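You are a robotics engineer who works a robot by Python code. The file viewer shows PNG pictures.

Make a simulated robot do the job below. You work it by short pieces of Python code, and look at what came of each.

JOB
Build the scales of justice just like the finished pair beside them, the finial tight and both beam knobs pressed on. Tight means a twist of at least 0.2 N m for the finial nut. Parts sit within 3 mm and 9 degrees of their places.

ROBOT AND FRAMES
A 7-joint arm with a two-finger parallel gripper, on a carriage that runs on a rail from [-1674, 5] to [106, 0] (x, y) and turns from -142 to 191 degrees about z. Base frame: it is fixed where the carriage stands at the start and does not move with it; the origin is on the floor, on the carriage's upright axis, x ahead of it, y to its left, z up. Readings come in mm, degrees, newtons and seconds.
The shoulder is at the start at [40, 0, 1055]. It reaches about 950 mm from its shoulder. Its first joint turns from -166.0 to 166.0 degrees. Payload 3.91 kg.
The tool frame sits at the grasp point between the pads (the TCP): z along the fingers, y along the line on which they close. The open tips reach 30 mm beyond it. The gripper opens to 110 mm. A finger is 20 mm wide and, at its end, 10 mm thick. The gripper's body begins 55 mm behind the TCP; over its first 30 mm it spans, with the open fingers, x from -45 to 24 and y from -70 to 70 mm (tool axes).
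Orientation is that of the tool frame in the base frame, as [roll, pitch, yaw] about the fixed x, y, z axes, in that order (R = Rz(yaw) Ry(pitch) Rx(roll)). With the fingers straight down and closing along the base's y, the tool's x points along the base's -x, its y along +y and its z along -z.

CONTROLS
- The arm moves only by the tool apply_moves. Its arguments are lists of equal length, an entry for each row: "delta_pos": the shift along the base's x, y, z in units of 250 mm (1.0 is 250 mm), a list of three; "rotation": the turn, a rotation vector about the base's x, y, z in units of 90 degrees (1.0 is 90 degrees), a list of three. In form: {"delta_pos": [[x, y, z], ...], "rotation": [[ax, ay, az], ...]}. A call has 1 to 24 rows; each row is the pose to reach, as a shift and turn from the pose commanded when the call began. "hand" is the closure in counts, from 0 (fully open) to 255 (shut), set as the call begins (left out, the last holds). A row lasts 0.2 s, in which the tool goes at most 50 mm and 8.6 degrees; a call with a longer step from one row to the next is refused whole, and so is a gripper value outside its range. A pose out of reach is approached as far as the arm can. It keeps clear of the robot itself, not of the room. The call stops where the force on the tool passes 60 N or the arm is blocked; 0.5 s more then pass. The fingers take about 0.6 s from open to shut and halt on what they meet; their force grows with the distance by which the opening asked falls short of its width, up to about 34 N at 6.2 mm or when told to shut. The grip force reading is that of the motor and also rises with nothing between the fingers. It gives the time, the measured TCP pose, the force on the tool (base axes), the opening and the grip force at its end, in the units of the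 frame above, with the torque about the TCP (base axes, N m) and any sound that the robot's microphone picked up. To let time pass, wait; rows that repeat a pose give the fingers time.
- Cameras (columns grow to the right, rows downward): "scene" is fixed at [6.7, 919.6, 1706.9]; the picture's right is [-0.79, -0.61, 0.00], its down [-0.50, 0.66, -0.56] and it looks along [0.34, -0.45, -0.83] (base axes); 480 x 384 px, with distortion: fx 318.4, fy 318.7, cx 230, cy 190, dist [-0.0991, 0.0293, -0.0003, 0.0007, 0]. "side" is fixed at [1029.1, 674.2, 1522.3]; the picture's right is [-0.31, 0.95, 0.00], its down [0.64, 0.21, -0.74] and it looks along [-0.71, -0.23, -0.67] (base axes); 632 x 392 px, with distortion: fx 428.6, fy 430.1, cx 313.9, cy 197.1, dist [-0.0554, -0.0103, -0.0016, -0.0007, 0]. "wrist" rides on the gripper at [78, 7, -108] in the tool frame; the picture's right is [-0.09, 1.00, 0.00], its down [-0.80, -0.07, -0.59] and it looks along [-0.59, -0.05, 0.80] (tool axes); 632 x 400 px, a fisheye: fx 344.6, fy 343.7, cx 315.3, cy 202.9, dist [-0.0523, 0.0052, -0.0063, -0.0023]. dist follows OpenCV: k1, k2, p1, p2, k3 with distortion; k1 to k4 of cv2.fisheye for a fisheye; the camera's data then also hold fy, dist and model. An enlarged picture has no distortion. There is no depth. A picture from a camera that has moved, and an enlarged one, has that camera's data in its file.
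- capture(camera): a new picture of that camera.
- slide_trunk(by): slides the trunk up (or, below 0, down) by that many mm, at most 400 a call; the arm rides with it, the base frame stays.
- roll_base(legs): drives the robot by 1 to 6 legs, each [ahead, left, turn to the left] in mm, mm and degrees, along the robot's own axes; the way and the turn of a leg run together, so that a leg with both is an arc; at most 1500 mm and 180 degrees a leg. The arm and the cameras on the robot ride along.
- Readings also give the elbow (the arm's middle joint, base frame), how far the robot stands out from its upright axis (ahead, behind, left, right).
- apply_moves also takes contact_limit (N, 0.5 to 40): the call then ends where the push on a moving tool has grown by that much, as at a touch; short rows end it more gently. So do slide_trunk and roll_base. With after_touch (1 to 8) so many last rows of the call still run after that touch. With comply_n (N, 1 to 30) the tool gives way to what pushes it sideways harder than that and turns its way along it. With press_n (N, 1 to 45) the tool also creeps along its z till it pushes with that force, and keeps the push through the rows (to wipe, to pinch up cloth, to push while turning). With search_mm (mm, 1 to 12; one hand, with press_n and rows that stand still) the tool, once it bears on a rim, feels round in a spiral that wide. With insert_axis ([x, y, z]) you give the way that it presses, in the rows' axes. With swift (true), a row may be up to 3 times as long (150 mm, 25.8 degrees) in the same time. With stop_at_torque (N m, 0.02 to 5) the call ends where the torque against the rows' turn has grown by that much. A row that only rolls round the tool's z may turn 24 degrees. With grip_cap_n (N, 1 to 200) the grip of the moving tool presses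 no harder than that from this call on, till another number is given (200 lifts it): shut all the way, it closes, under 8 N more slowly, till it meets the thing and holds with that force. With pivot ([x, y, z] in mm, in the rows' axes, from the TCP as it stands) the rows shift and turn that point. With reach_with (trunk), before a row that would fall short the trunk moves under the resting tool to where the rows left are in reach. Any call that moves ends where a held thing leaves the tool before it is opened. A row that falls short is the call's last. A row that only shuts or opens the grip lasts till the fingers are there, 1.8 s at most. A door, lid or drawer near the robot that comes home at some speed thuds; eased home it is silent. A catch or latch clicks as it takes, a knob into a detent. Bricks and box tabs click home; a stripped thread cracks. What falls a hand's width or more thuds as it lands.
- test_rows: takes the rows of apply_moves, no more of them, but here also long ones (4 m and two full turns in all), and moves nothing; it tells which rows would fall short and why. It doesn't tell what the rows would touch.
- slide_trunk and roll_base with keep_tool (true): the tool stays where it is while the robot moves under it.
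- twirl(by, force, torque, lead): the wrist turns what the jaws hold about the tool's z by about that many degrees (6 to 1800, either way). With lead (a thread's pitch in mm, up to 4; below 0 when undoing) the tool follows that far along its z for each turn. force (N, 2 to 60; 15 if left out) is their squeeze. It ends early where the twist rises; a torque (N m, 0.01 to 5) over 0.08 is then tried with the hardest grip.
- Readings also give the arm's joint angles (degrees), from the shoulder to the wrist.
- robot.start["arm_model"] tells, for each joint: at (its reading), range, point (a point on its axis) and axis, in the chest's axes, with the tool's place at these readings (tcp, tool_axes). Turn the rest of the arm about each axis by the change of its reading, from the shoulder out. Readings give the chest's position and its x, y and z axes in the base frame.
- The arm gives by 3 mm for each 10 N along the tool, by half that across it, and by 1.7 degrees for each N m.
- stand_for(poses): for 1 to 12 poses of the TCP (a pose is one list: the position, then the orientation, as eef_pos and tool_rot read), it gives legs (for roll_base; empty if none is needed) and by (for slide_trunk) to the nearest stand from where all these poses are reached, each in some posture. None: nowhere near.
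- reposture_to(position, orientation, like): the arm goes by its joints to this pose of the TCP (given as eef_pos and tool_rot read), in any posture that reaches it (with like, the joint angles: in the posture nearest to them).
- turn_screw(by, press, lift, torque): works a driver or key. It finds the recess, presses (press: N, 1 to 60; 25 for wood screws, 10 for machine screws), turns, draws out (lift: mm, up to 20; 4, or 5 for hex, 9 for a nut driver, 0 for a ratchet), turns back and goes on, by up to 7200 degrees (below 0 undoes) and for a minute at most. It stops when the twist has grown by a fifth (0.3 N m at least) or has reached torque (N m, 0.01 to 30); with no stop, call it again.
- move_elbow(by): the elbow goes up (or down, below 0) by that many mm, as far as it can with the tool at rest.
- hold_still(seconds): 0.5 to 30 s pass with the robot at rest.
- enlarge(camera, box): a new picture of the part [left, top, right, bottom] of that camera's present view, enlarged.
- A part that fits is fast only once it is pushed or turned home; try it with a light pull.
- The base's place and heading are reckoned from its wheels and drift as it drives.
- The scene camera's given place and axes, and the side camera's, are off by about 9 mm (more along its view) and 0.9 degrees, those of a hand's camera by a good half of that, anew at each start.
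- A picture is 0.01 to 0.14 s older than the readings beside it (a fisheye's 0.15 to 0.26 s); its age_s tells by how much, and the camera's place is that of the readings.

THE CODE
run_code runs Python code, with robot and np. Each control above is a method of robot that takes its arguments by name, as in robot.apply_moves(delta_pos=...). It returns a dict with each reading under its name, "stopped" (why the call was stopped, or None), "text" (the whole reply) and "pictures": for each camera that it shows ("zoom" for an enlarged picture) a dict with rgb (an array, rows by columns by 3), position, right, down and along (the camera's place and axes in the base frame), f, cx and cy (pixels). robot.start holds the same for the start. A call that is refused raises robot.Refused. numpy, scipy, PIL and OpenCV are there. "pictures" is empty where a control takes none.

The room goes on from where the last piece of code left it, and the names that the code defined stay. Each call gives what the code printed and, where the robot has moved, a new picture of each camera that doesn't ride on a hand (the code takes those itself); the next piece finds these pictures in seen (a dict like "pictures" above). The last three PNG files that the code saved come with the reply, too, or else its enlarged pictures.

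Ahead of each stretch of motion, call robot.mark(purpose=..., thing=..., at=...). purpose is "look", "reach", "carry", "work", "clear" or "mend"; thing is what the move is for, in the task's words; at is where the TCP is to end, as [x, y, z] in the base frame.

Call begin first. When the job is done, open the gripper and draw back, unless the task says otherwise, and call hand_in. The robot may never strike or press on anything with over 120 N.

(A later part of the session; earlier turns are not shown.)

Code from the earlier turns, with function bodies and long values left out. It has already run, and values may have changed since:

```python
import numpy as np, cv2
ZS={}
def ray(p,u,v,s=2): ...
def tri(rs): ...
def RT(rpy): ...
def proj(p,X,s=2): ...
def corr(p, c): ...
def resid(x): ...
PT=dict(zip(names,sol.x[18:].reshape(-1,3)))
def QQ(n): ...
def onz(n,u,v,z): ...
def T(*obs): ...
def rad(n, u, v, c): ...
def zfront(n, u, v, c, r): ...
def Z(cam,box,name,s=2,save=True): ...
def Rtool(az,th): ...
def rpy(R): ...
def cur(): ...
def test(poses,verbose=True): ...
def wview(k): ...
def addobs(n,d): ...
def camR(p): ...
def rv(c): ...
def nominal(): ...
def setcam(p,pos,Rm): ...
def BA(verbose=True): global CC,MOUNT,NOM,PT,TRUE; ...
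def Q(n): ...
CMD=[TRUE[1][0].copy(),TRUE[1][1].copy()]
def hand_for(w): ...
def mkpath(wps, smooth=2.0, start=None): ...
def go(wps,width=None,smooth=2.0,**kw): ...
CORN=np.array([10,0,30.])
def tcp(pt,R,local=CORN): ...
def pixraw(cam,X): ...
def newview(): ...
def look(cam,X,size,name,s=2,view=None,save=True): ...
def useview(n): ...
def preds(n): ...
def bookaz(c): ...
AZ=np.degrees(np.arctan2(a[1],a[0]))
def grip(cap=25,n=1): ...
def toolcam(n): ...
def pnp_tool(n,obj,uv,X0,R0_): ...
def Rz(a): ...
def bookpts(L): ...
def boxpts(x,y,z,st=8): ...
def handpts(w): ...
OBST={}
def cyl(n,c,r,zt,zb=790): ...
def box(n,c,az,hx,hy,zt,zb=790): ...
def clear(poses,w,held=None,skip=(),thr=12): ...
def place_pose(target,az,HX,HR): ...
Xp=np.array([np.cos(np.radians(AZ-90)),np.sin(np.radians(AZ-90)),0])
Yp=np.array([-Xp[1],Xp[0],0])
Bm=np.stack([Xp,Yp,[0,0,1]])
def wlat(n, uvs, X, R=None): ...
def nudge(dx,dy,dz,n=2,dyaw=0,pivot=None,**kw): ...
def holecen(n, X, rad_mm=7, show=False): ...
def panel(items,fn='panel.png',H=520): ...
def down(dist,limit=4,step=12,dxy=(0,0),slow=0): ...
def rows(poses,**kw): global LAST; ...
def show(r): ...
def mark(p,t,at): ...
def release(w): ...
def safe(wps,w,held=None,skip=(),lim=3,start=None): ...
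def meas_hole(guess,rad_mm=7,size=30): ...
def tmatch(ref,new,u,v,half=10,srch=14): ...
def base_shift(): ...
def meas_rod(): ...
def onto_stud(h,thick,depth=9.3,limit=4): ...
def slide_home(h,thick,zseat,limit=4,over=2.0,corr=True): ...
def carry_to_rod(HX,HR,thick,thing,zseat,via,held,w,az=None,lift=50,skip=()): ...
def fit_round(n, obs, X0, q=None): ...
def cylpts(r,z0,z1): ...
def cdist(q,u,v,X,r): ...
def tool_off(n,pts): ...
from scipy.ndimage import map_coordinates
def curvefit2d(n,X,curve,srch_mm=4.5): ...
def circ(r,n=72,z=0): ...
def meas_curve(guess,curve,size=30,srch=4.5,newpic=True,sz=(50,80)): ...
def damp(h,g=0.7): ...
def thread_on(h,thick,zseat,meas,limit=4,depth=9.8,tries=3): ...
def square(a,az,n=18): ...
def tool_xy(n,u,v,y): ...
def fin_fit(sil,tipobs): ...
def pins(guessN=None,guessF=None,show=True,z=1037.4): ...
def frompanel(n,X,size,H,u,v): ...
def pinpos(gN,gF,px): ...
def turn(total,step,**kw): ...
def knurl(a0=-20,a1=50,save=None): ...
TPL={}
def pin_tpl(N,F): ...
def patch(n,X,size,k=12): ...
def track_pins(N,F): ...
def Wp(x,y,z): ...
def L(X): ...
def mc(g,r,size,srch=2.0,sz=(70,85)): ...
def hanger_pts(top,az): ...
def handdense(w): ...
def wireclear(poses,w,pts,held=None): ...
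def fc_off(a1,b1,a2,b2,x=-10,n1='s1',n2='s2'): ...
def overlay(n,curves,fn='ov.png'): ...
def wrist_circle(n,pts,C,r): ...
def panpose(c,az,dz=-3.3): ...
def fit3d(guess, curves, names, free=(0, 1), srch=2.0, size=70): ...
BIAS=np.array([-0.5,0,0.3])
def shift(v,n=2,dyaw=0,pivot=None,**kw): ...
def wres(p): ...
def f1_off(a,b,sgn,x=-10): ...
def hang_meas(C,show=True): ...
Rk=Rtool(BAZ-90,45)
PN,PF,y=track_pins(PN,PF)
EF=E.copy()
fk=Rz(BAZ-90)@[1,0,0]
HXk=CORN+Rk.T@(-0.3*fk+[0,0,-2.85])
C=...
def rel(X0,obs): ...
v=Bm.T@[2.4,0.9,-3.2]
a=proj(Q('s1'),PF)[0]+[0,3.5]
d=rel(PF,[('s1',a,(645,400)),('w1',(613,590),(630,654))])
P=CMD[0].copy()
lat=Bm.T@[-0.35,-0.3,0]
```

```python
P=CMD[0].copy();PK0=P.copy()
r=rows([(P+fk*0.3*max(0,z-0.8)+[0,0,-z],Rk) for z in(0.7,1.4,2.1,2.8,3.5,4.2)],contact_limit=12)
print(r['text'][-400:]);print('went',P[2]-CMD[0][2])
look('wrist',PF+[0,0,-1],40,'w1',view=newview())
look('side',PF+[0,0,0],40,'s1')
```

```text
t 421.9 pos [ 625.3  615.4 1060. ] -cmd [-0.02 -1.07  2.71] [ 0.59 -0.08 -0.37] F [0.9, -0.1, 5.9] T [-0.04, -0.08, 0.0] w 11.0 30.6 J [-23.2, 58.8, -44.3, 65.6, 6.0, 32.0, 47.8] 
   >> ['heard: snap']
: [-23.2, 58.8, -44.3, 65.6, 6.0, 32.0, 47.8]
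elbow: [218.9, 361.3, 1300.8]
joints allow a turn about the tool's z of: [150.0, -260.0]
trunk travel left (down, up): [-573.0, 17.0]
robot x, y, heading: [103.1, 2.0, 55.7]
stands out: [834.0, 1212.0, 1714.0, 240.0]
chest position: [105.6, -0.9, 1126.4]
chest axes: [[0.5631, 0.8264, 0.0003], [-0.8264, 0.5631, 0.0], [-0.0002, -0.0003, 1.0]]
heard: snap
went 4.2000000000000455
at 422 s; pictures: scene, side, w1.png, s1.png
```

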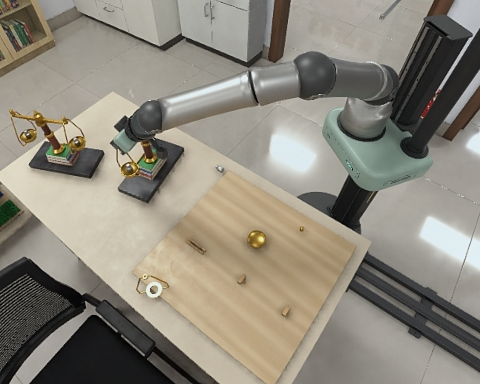

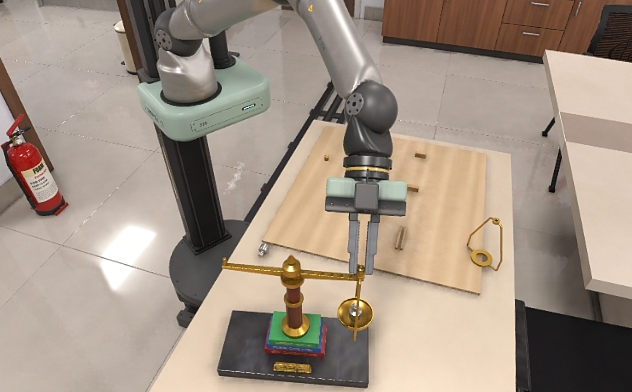

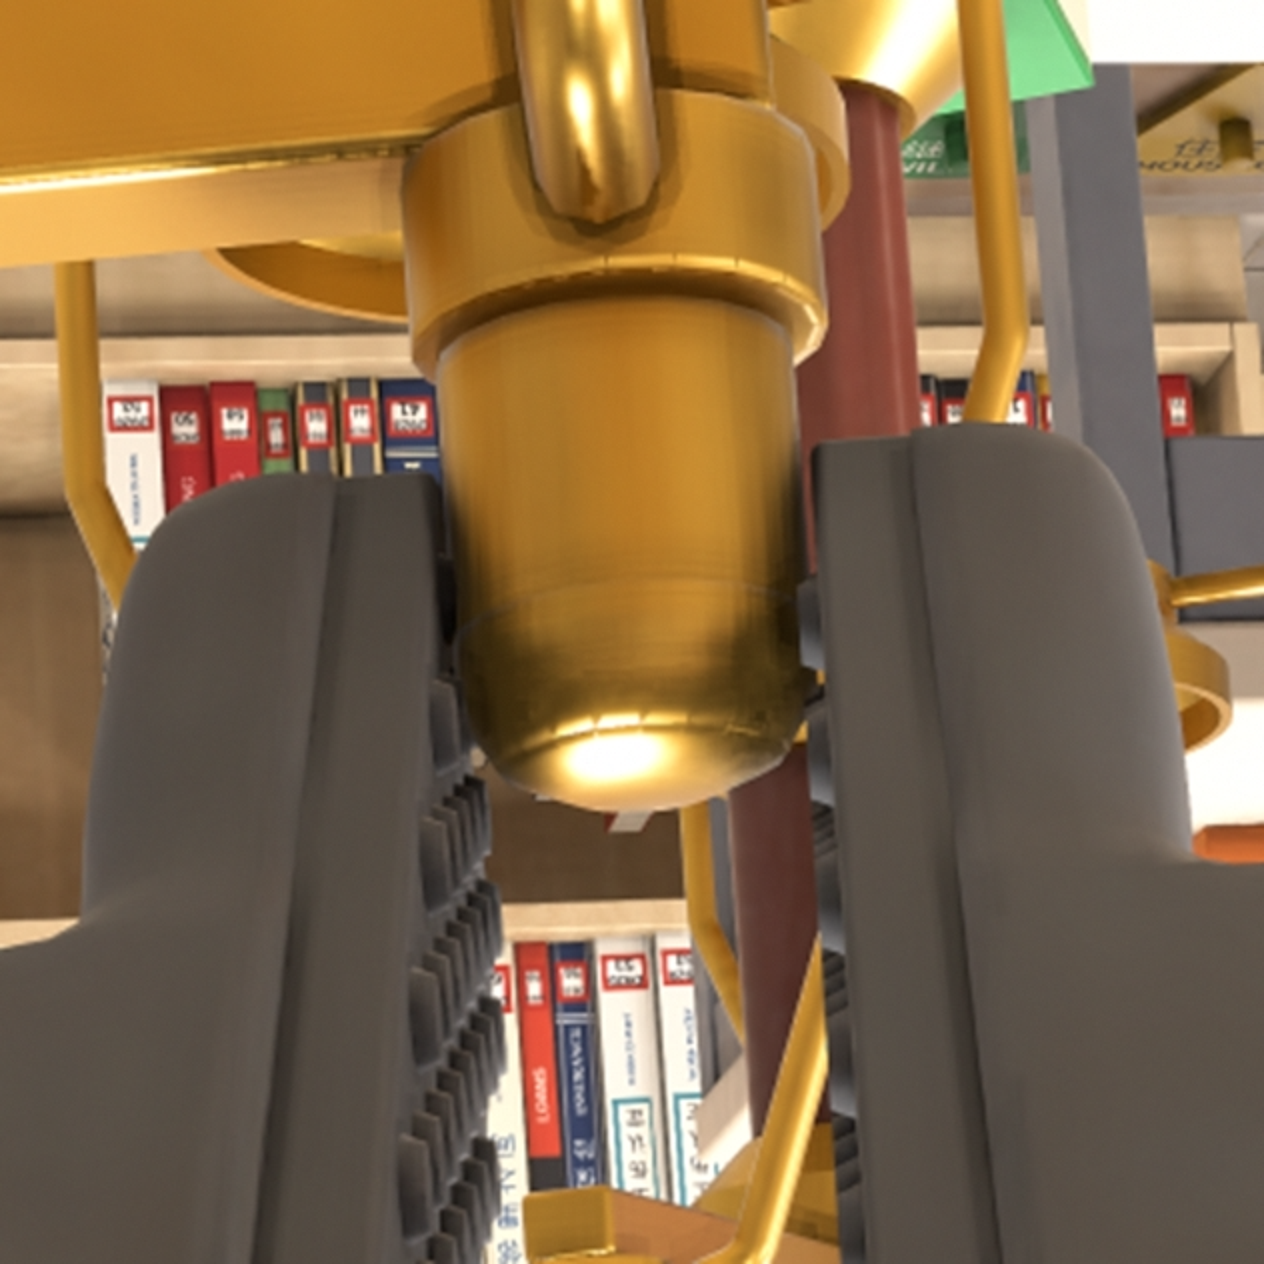

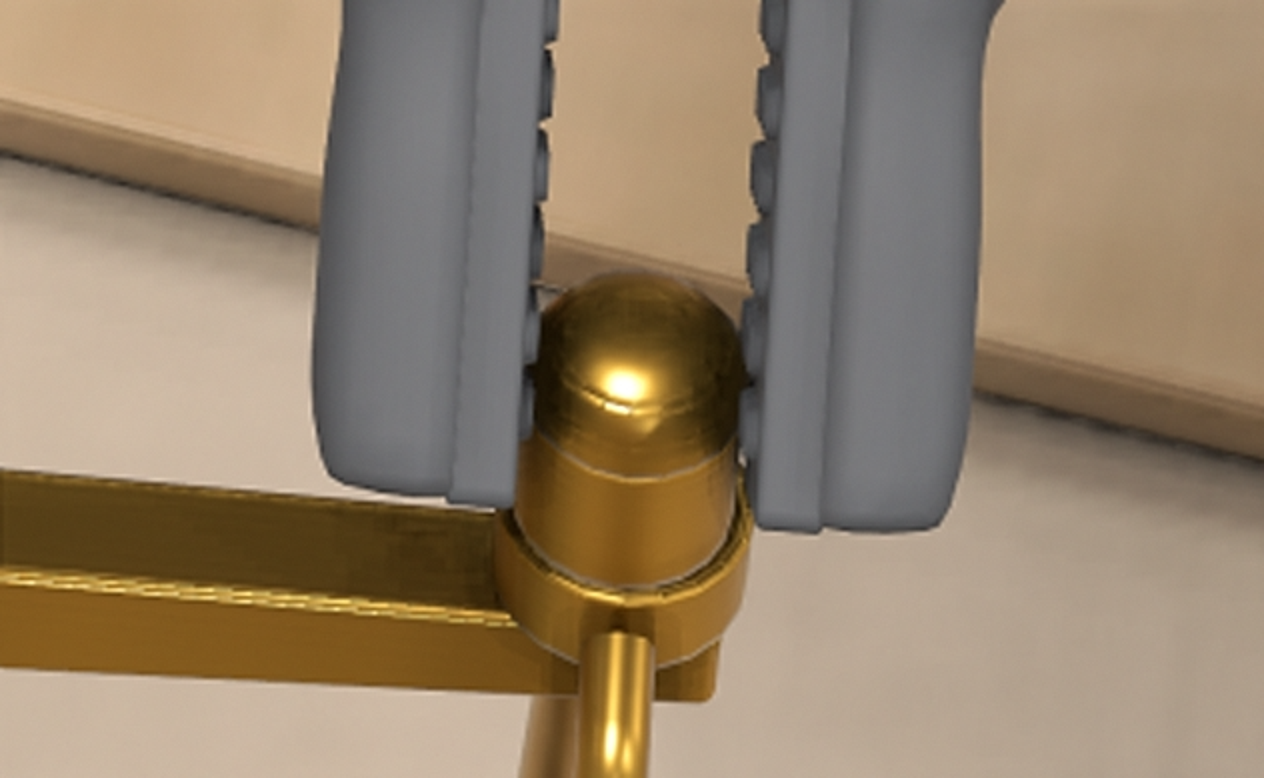

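```python
P=CMD[0].copy()
r=rows([(P-fk*0.27*z+[0,0,z],Rk) for z in(2.0,3.9,3.9)])
look('wrist',PF+[0,0,-1],40,'w1',view=newview())
```

```text
t 422.6 pos [ 624.8  615.3 1060.3] -cmd [ 0.51 -0.95 -0.89] [ 0.62  0.13 -0.5 ] F [0.6, 1.0, -0.8] T [0.07, -0.02, 0.05] w 11.0 30.0 J [-23.3, 58.5, -44.2, 65.9, 6.0, 31.9, 47.7]
at 423 s; pictures: scene, side, w1.png
```

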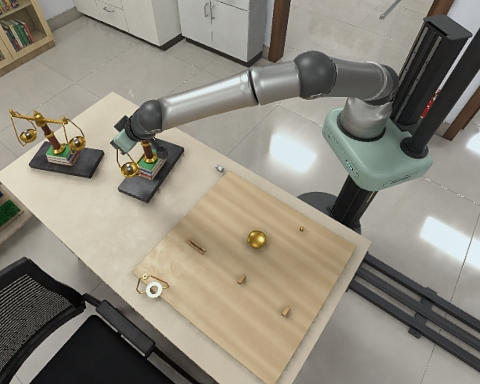

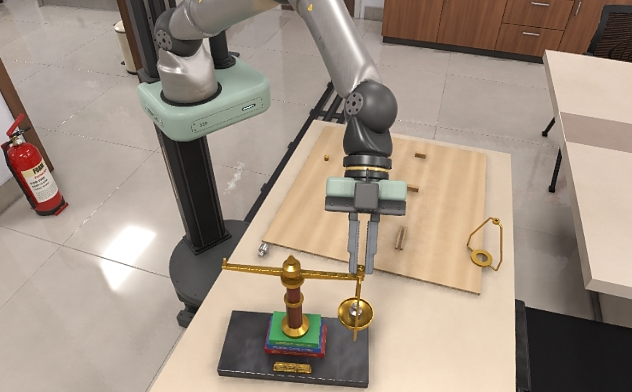

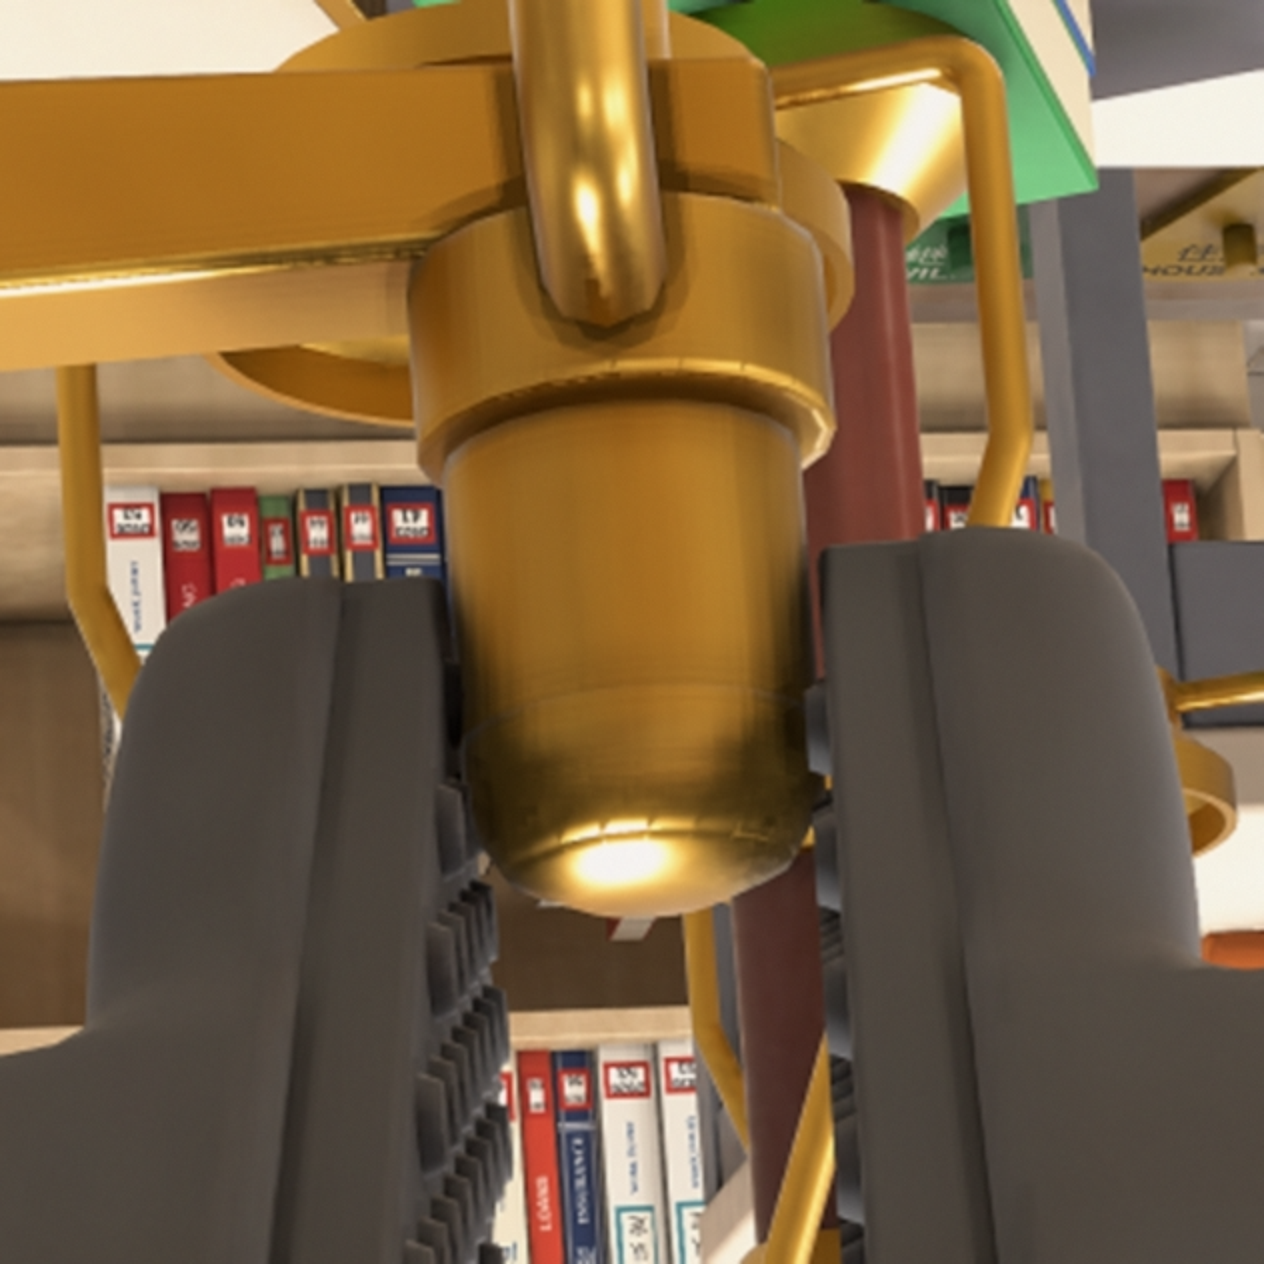

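```python
ims=[];H2T=mc(PT['h2top'],6.9,30,1.5)
look('side',PT['h2ring']+[0,0,5],90,'h2s',save=False);look('scene',PT['h2ring']+[0,0,5],110,'h2c',save=False)
def hanger_az(top,names,az0,rng=6):
    # fit plane azimuth from the dark/bright wires by edge score
    best=[]
    for az in np.arange(az0-rng,az0+rng+.01,0.25):
        s=0
        for n in names:
            q=Q(n);im=cv2.GaussianBlur(np.log(ZS[n]['rgb'].astype(np.float32)+12),(0,0),0.8);b=im[...,0]-im[...,2]
            for sg in(1,-1):
                X=np.array(top)+np.array([[sg*40.5,0,z] for z in np.linspace(-112,-82,16)])@Rz(az).T;p=proj(q,X,1)
                s+=map_coordinates(cv2.GaussianBlur(b,(0,0),2.0),p[:,::-1].T,order=1,mode='nearest').mean()
        best.append((s,az))
    return max(best)[1]
az2=hanger_az(H2T,['h2s','h2c'],50);print(az2)
panel([(n,H2T+[0,0,-100],100,[proj(Q(n),hanger_pts(H2T,az2)[k:k+3],1) for k in range(0,230,4)]) for n in('h2s','h2c')],H=500)
H2W=hanger_pts(H2T,az2)
Re=Rtool(az2,45);Pe=tcp(H2T+[0,0,-5.6],Re)
cyl('knobF',PF,6,1045,1028)
P0=CMD[0].copy()
wps=[(P0+[-4,0,24],Rk,14),(P0+[-70,25,30],Rk,40),(Pe+[10,-25,70],Re,48),(Pe+[0,0,16],Re,26)]
ok=safe(wps,20,skip=('h2','hF','knobF','pinF'));rr=test([(w[0],w[1]) for w in wps]+[(Pe,Re)])
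if ok and 'every row' in rr['text']:
    mark('clear','knob',wps[0][0])
    release(20)
    mark('reach','hanger',Pe)
    r=go(wps)
    look('side',H2T+[0,0,8],60,'s1');look('scene',H2T+[0,0,8],70,'s2')
    look('wrist',H2T+[0,0,2],60,'w1',view=newview())
```

```text
[349.63 835.3  925.66] [0.0, 0.0]
52.5
clearance {} of 14
every row is in reach
t 423.2 pos [ 626.9  616.3 1061.3] -cmd [2.61 0.05 0.11] [ 0.62  0.13 -0.5 ] F [0.5, 0.0, -0.4] T [-0.01, 0.0, -0.01] w 19.9 0.0 J [-23.2, 58.4, -44.2, 65.8, 6.0, 32.0, 47.6] 
   >> ['mean force: [0.04, 0.75, -0.77]']
t 426.4 pos [340.6 823.6 964. ] -cmd [-0.42 -0.48 -0.35] [ 0.46  0.27 -0.6 ] F [0.5, -0.6, 0.9] T [0.0, -0.01, 0.05] w 19.9 0.1 J [-36.4, 66.9, -28.3, 56.6, 1.6, 20.3, 36.6]
at 426 s; pictures: scene, side, s1.png, s2.png, w1.png
```

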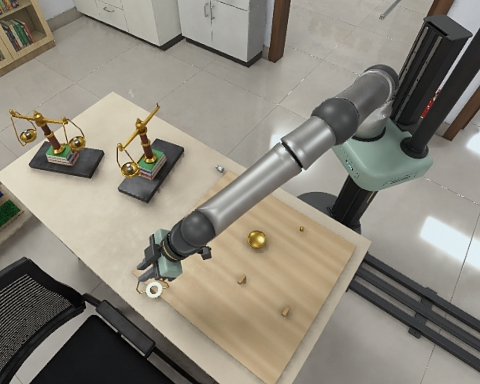

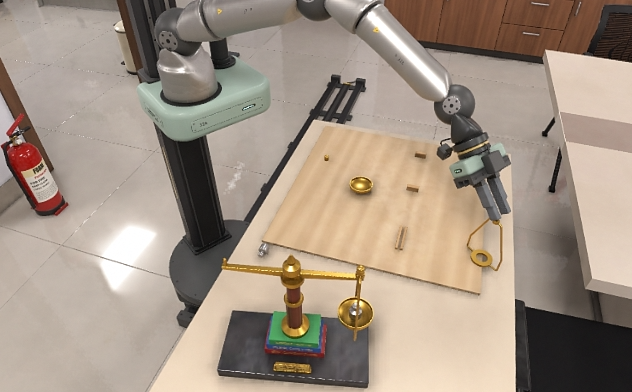

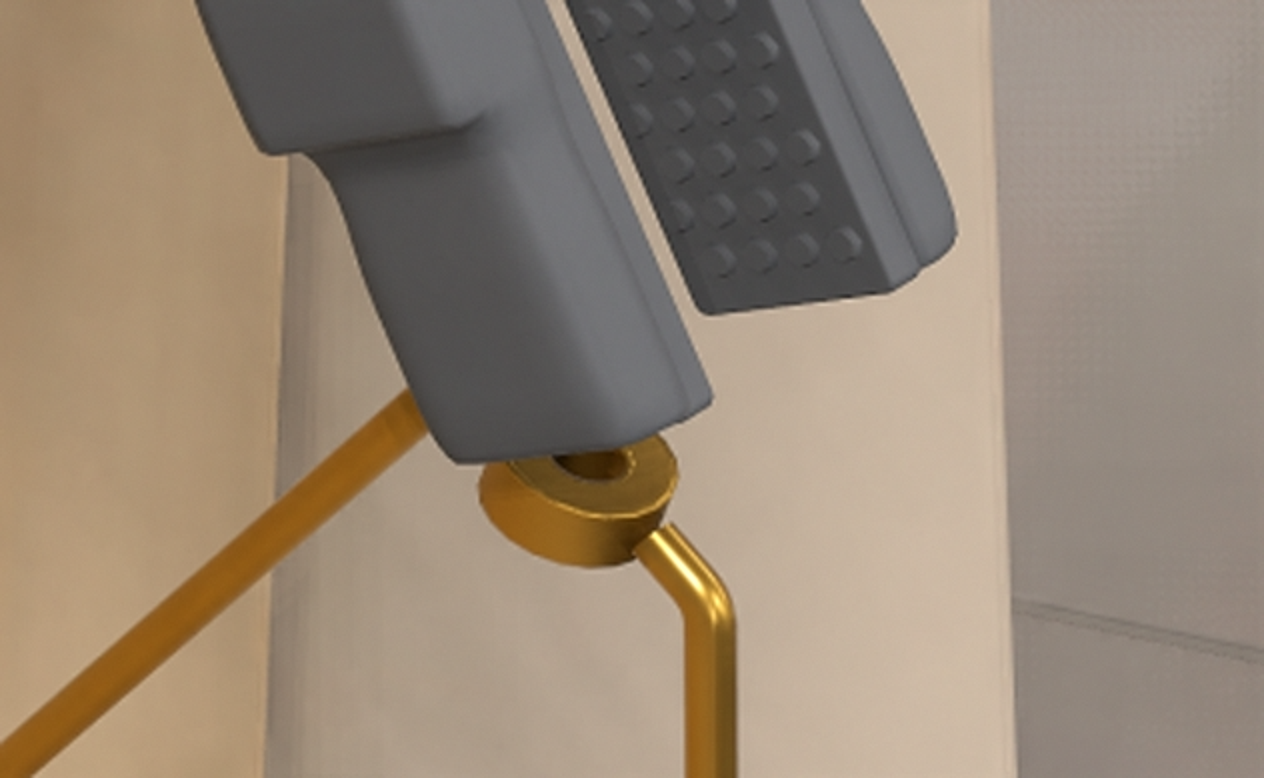

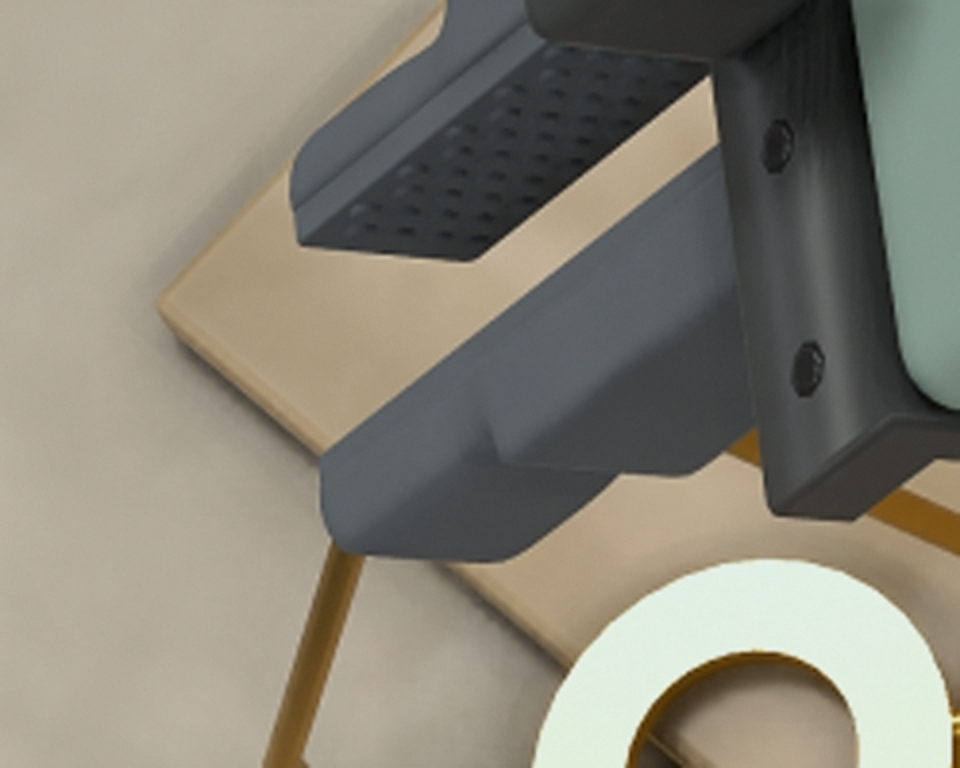

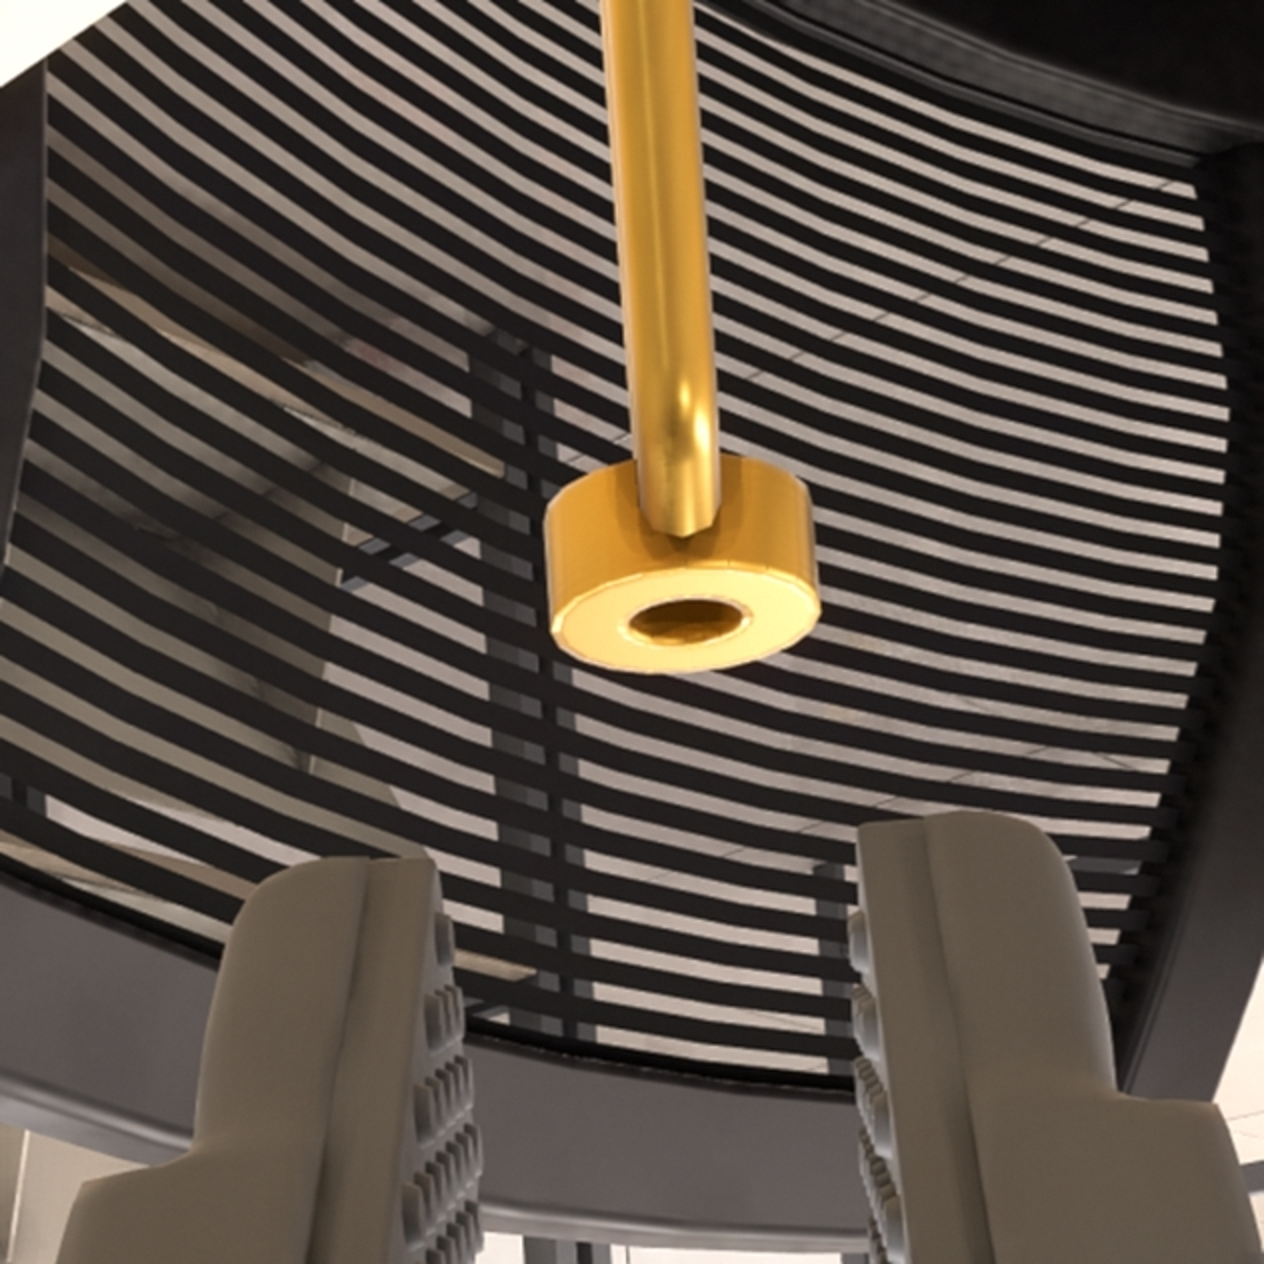

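```python
o=fc_off((713,399),(299,244),(891,292),(322,456))
print('wrist pred',proj(Q('w1'),H2T),'seen (686,621)')
a,e=T(('h1s',1200,676),('h1s',1200,676)) if False else (None,None)
a=onz('h1s',1203,674,811.4);b=onz('h1s',889,413,811.4);print(a,b,np.degrees(np.arctan2(*(a-b)[1::-1])))
az2=50.2;Re=Rtool(az2+0.4,45);Pe=tcp(H2T+[0,0,-5.4],Re);H2W=hanger_pts(H2T,az2)
CMD[0]=CMD[0]+o+CMD[1]@BIAS
ps=mkpath([(Pe+[0,0,9],Re,5),(Pe,Re,5)],1.0)
r=rows(ps+ps[-1:])
look('side',H2T+[0,0,3],55,'s1');look('scene',H2T+[0,0,8],70,'s2')
look('wrist',H2T+[0,0,-2],50,'w1',view=newview())
```

```text
gap 21.5 [0.1, 0.1] [0.2, 0.2] true-CMD [ 0.55 -1.65 -0.75] tool [ 1.22 -1.44 -0.16]
wrist pred [[632.4  635.89]] seen (686,621)
[374.7  867.13 811.4 ] [321.71 803.96 811.4 ] 50.00895374703642
t 427.6 pos [341.2 824.1 949.9] -cmd [ 0.55 -0.28  1.35] [ 0.56  0.36 -0.36] F [0.2, -0.3, -0.9] T [0.02, 0.0, -0.01] w 19.9 0.1 J [-37.3, 69.2, -30.2, 55.3, 2.0, 20.8, 39.5]
at 428 s; pictures: scene, side, s1.png, s2.png, w1.png
```

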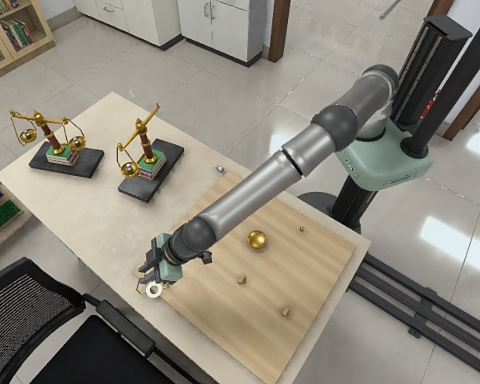

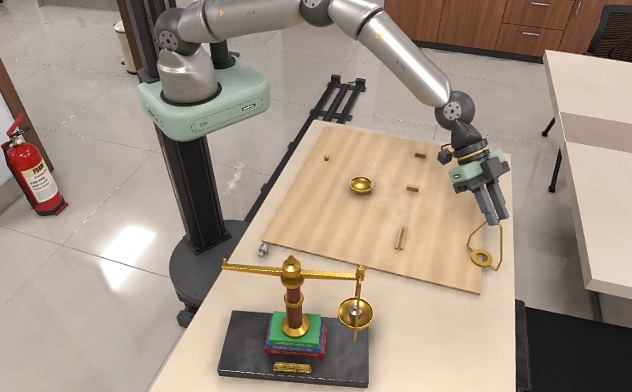

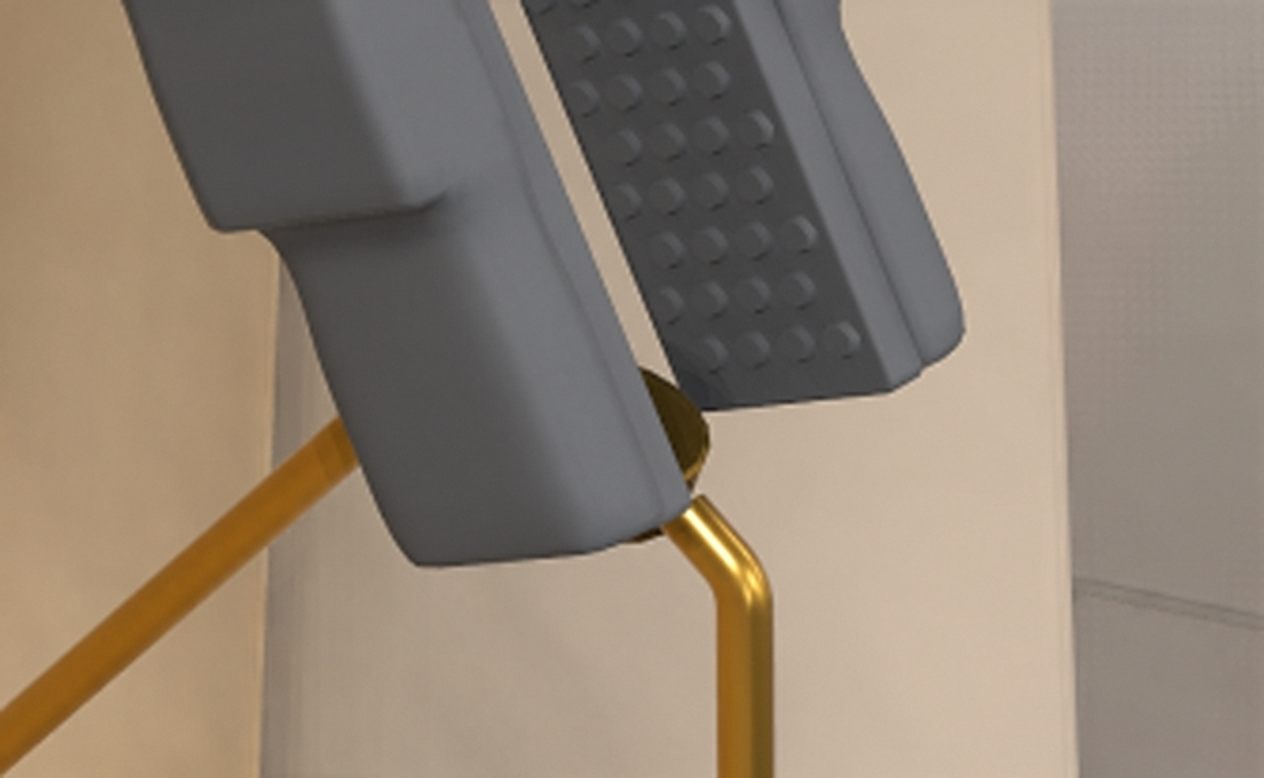

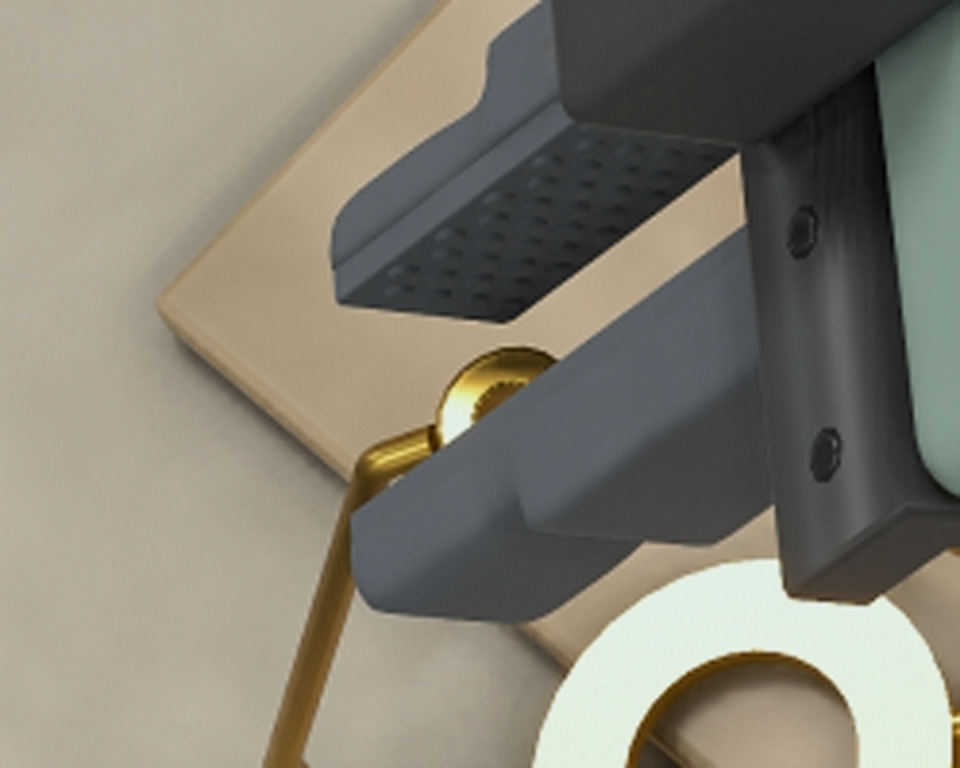

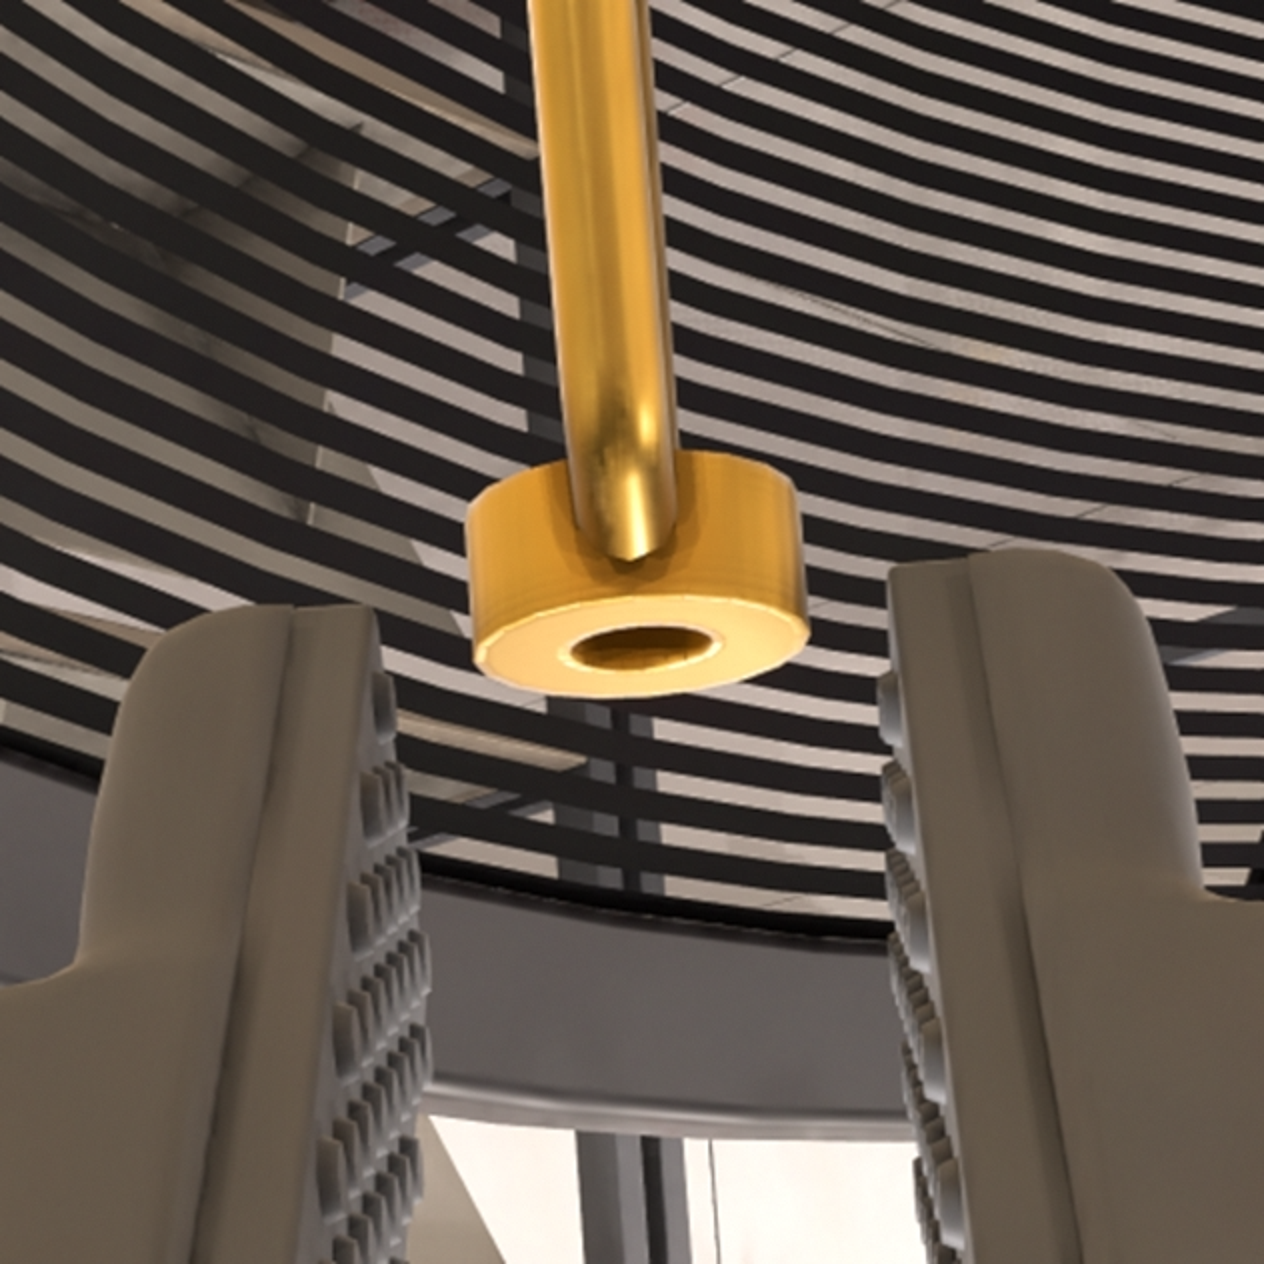

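```python
o=fc_off((691,505),(339,302),(890,393),(351,516))
print('corner vs eyelet top (fwd,left,up)',Rz(az2).T@(CMD[0]+o+CMD[1]@(CORN+BIAS)-H2T))
```

```text
gap 21.6 [0.1, 0.1] [0.0, 0.0] true-CMD [ 0.05 -0.85  0.12] tool [ 0.36 -0.58 -0.53]
corner vs eyelet top (fwd,left,up) [-0.05 -0.58 -5.14]
at 428 s; pictures: none, as the robot has not moved
```

```python
CMD[0]=CMD[0]+o+CMD[1]@BIAS
P=CMD[0]+Re@[0,0.3,0]+[0,0,-0.1]
r=rows([(P,Re)]*4,hand=255,grip_cap_n=24)
look('wrist',H2T+[0,0,-2],50,'w1',view=newview())
look('side',H2T+[0,0,-55],150,'s3')
```

```text
t 428.8 pos [340.9 824.5 949.9] -cmd [0.07 0.35 1.19] [ 0.64  0.29 -0.46] F [-0.9, -0.2, 2.0] T [0.04, -0.02, -0.01] w 13.2 20.6 J [-37.4, 69.3, -30.3, 55.2, 2.0, 20.7, 39.6] 
   >> ['mean force: [-0.18, -0.4, 2.03]']
at 429 s; pictures: scene, side, w1.png, s3.png
```

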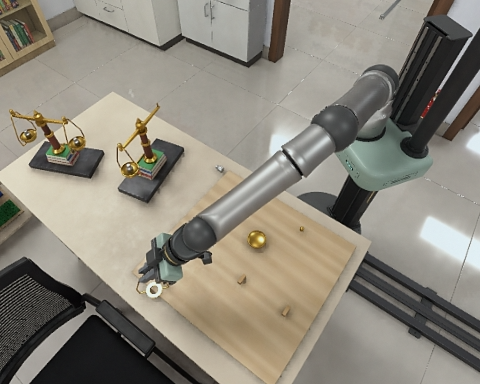

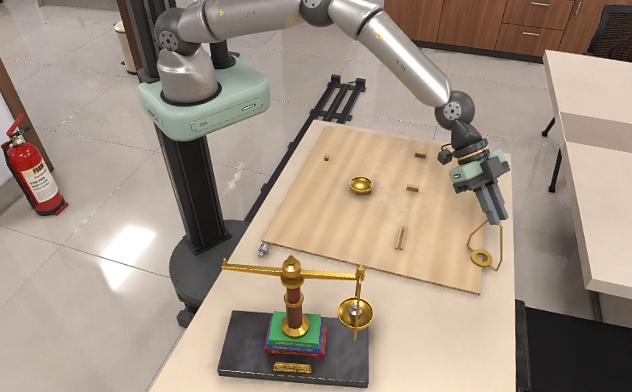

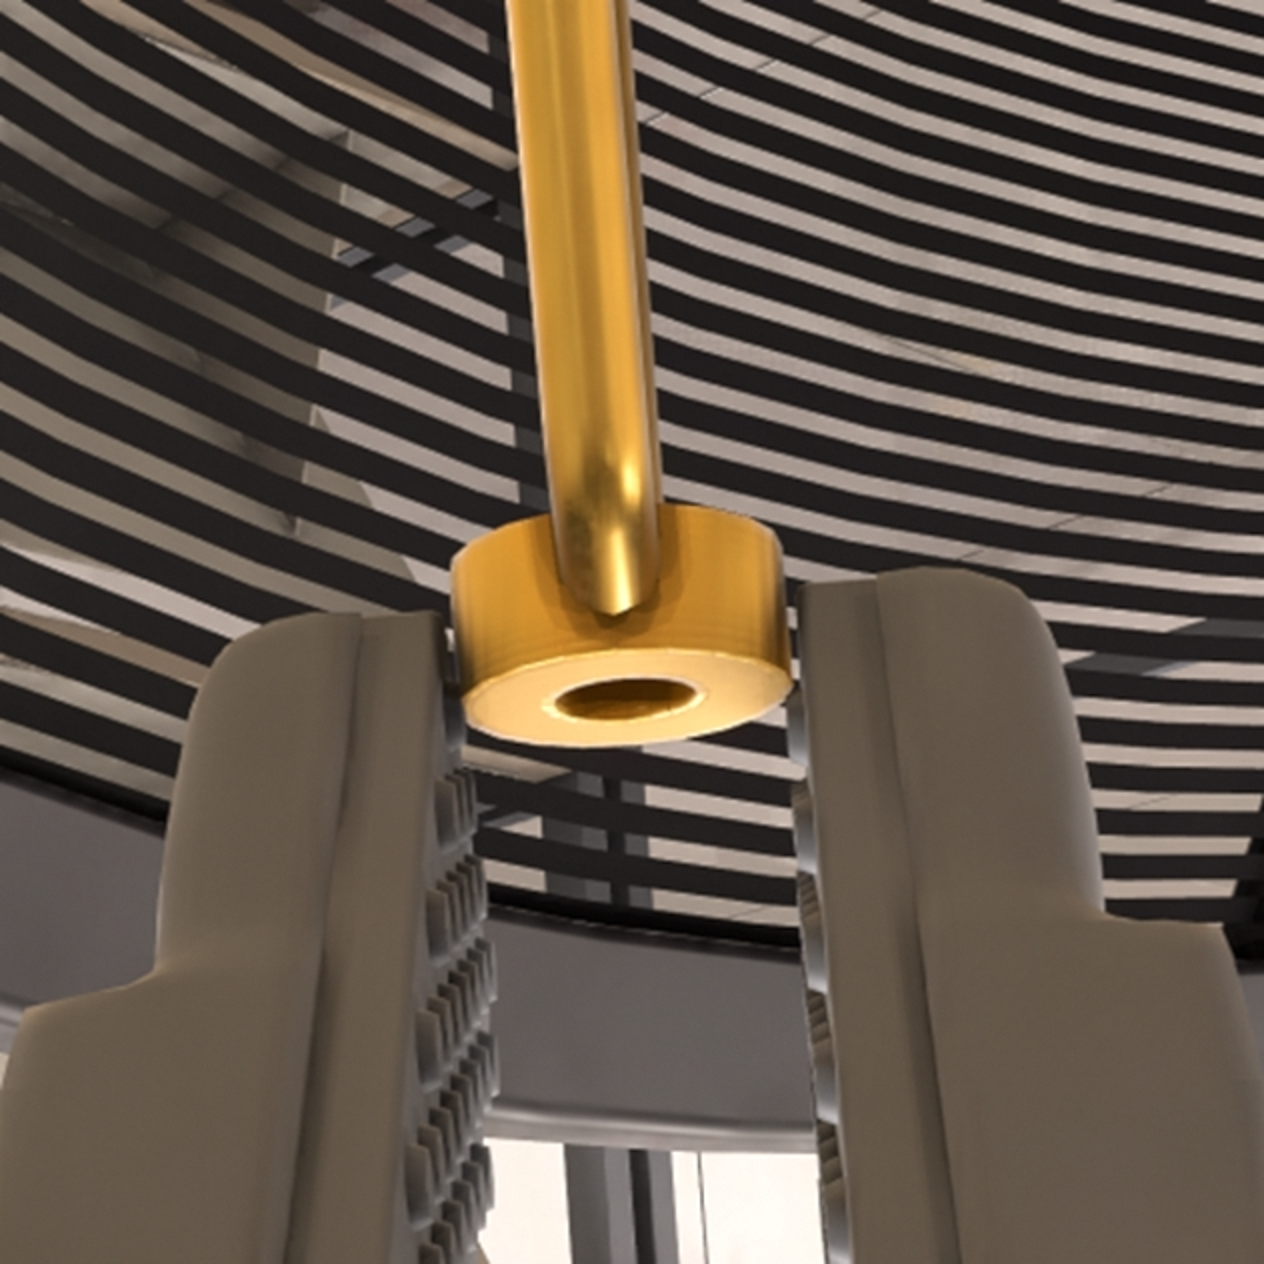

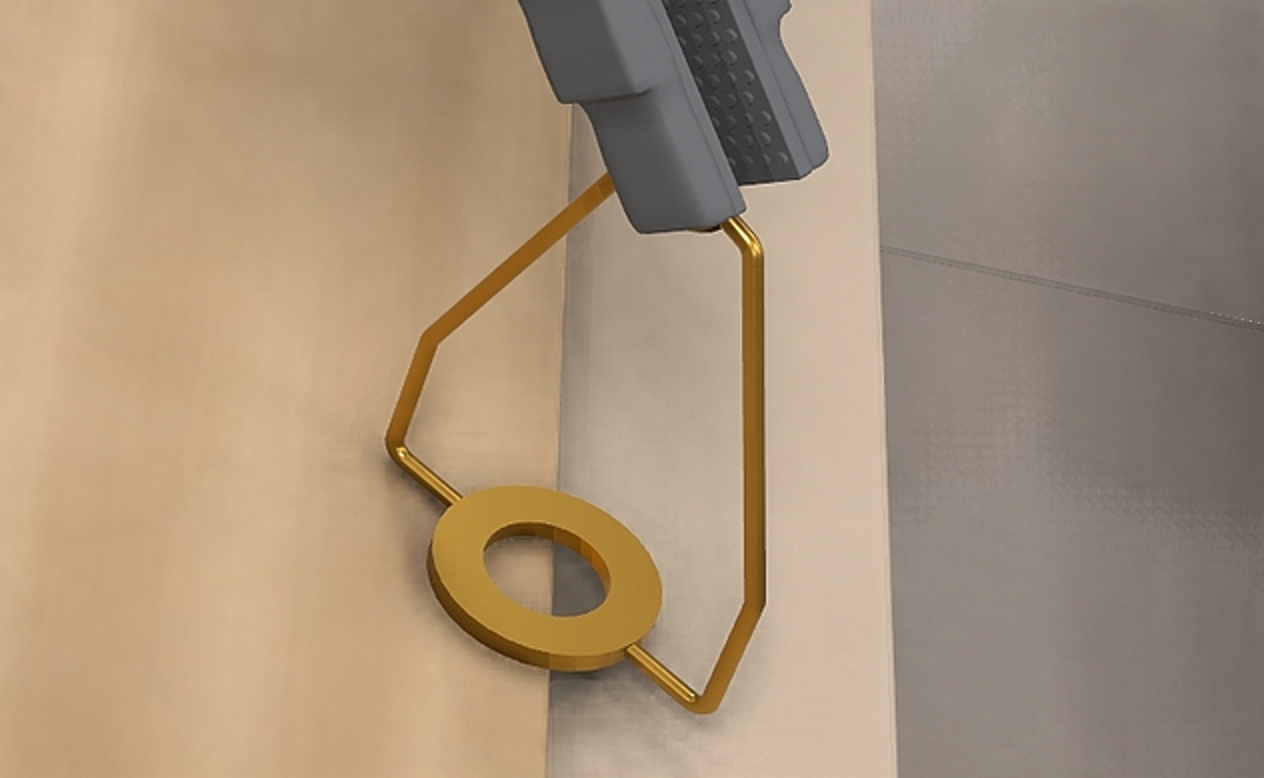

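```python
a=onz('s3',706,705,811.4);b=onz('s3',395,444,811.4);azh=np.degrees(np.arctan2(*(a-b)[1::-1]));print(azh)
def track1(g,i=0):
    look('side',g,45,'ps%d'%i,save=False);look('scene',g,70,'pc%d'%i,save=False);ob=[]
    for n in('ps%d'%i,'pc%d'%i):
        big=patch(n,g,30);res=cv2.matchTemplate(big,TPL[n],cv2.TM_CCOEFF_NORMED);_,mx,_,loc=cv2.minMaxLoc(res);ob.append(frompanel(n,g,30,360,loc[0]+42,loc[1]+42))
    X,e=T(*ob);print('pin',L(X),e,mx);return X
PN=track1(PN);print('knurl',knurl())
E,pan=hang_meas(EF)
cyl('pinN',PN,3,1039,1020)
P,R=CMD[0].copy(),CMD[1].copy();HXe=R.T@(H2T-P);HXe[1]=0
helde=(hanger_pts(H2T,azh)-P)@R
Rn=Rz(AZ-0.5-90-azh)@R;Pn=np.r_[PN[:2],1029.0]-Rn@HXe
wps=[(P+[3,-6,35],R,18),(np.array([470,560,1040.]),Rz(-22)@R,45),(Pn-Yp*45-Xp*70+[0,0,23],Rn,42),(Pn-Yp*40-Xp*3+[0,0,23],Rn,28),(Pn+[0,0,21.5],Rn,14)]
c=clear(mkpath(wps,2.5),13,helde,skip=('h2','board'));rr=test([(w[0],w[1]) for w in wps]+[(Pn,Rn)])
if all(b[0]>3.5 for b in c.values()) and 'every row' in rr['text']:
    mark('carry','hanger',Pn)
    r=go(wps,smooth=2.5);del OBST['h2']
    C=CMD[0]+CMD[1]@HXe
    look('side',C+[0,0,-10],55,'s1');look('scene',C+[0,0,-50],170,'s2')
    look('wrist',C+[0,0,-10],55,'w1',view=newview())
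```

```text
49.638994817208605
pin [  -1.68  -99.29 1038.1 ] [0.0, 0.0] 0.9172549247741699
knurl (np.float64(6.8), np.float64(1.3))
pan [  0.84  98.89 929.36] eyelet [   0.96   99.38 1028.46] pin [   1.28   99.42 1037.6 ]
clearance {'pinN': (6.4, 21, [10.0, 6.0, 30.0])} of 23
every row is in reach
t 433.7 pos [ 665.3  421.3 1073.9] -cmd [0.65 0.09 0.35] [ 0.57  0.03 -0.29] F [0.6, 0.3, -0.4] T [0.02, 0.0, -0.01] w 13.2 20.6 J [-13.8, 38.1, -38.1, 98.6, -0.5, 9.5, 33.9]
at 434 s; pictures: scene, side, s1.png, s2.png, w1.png
```

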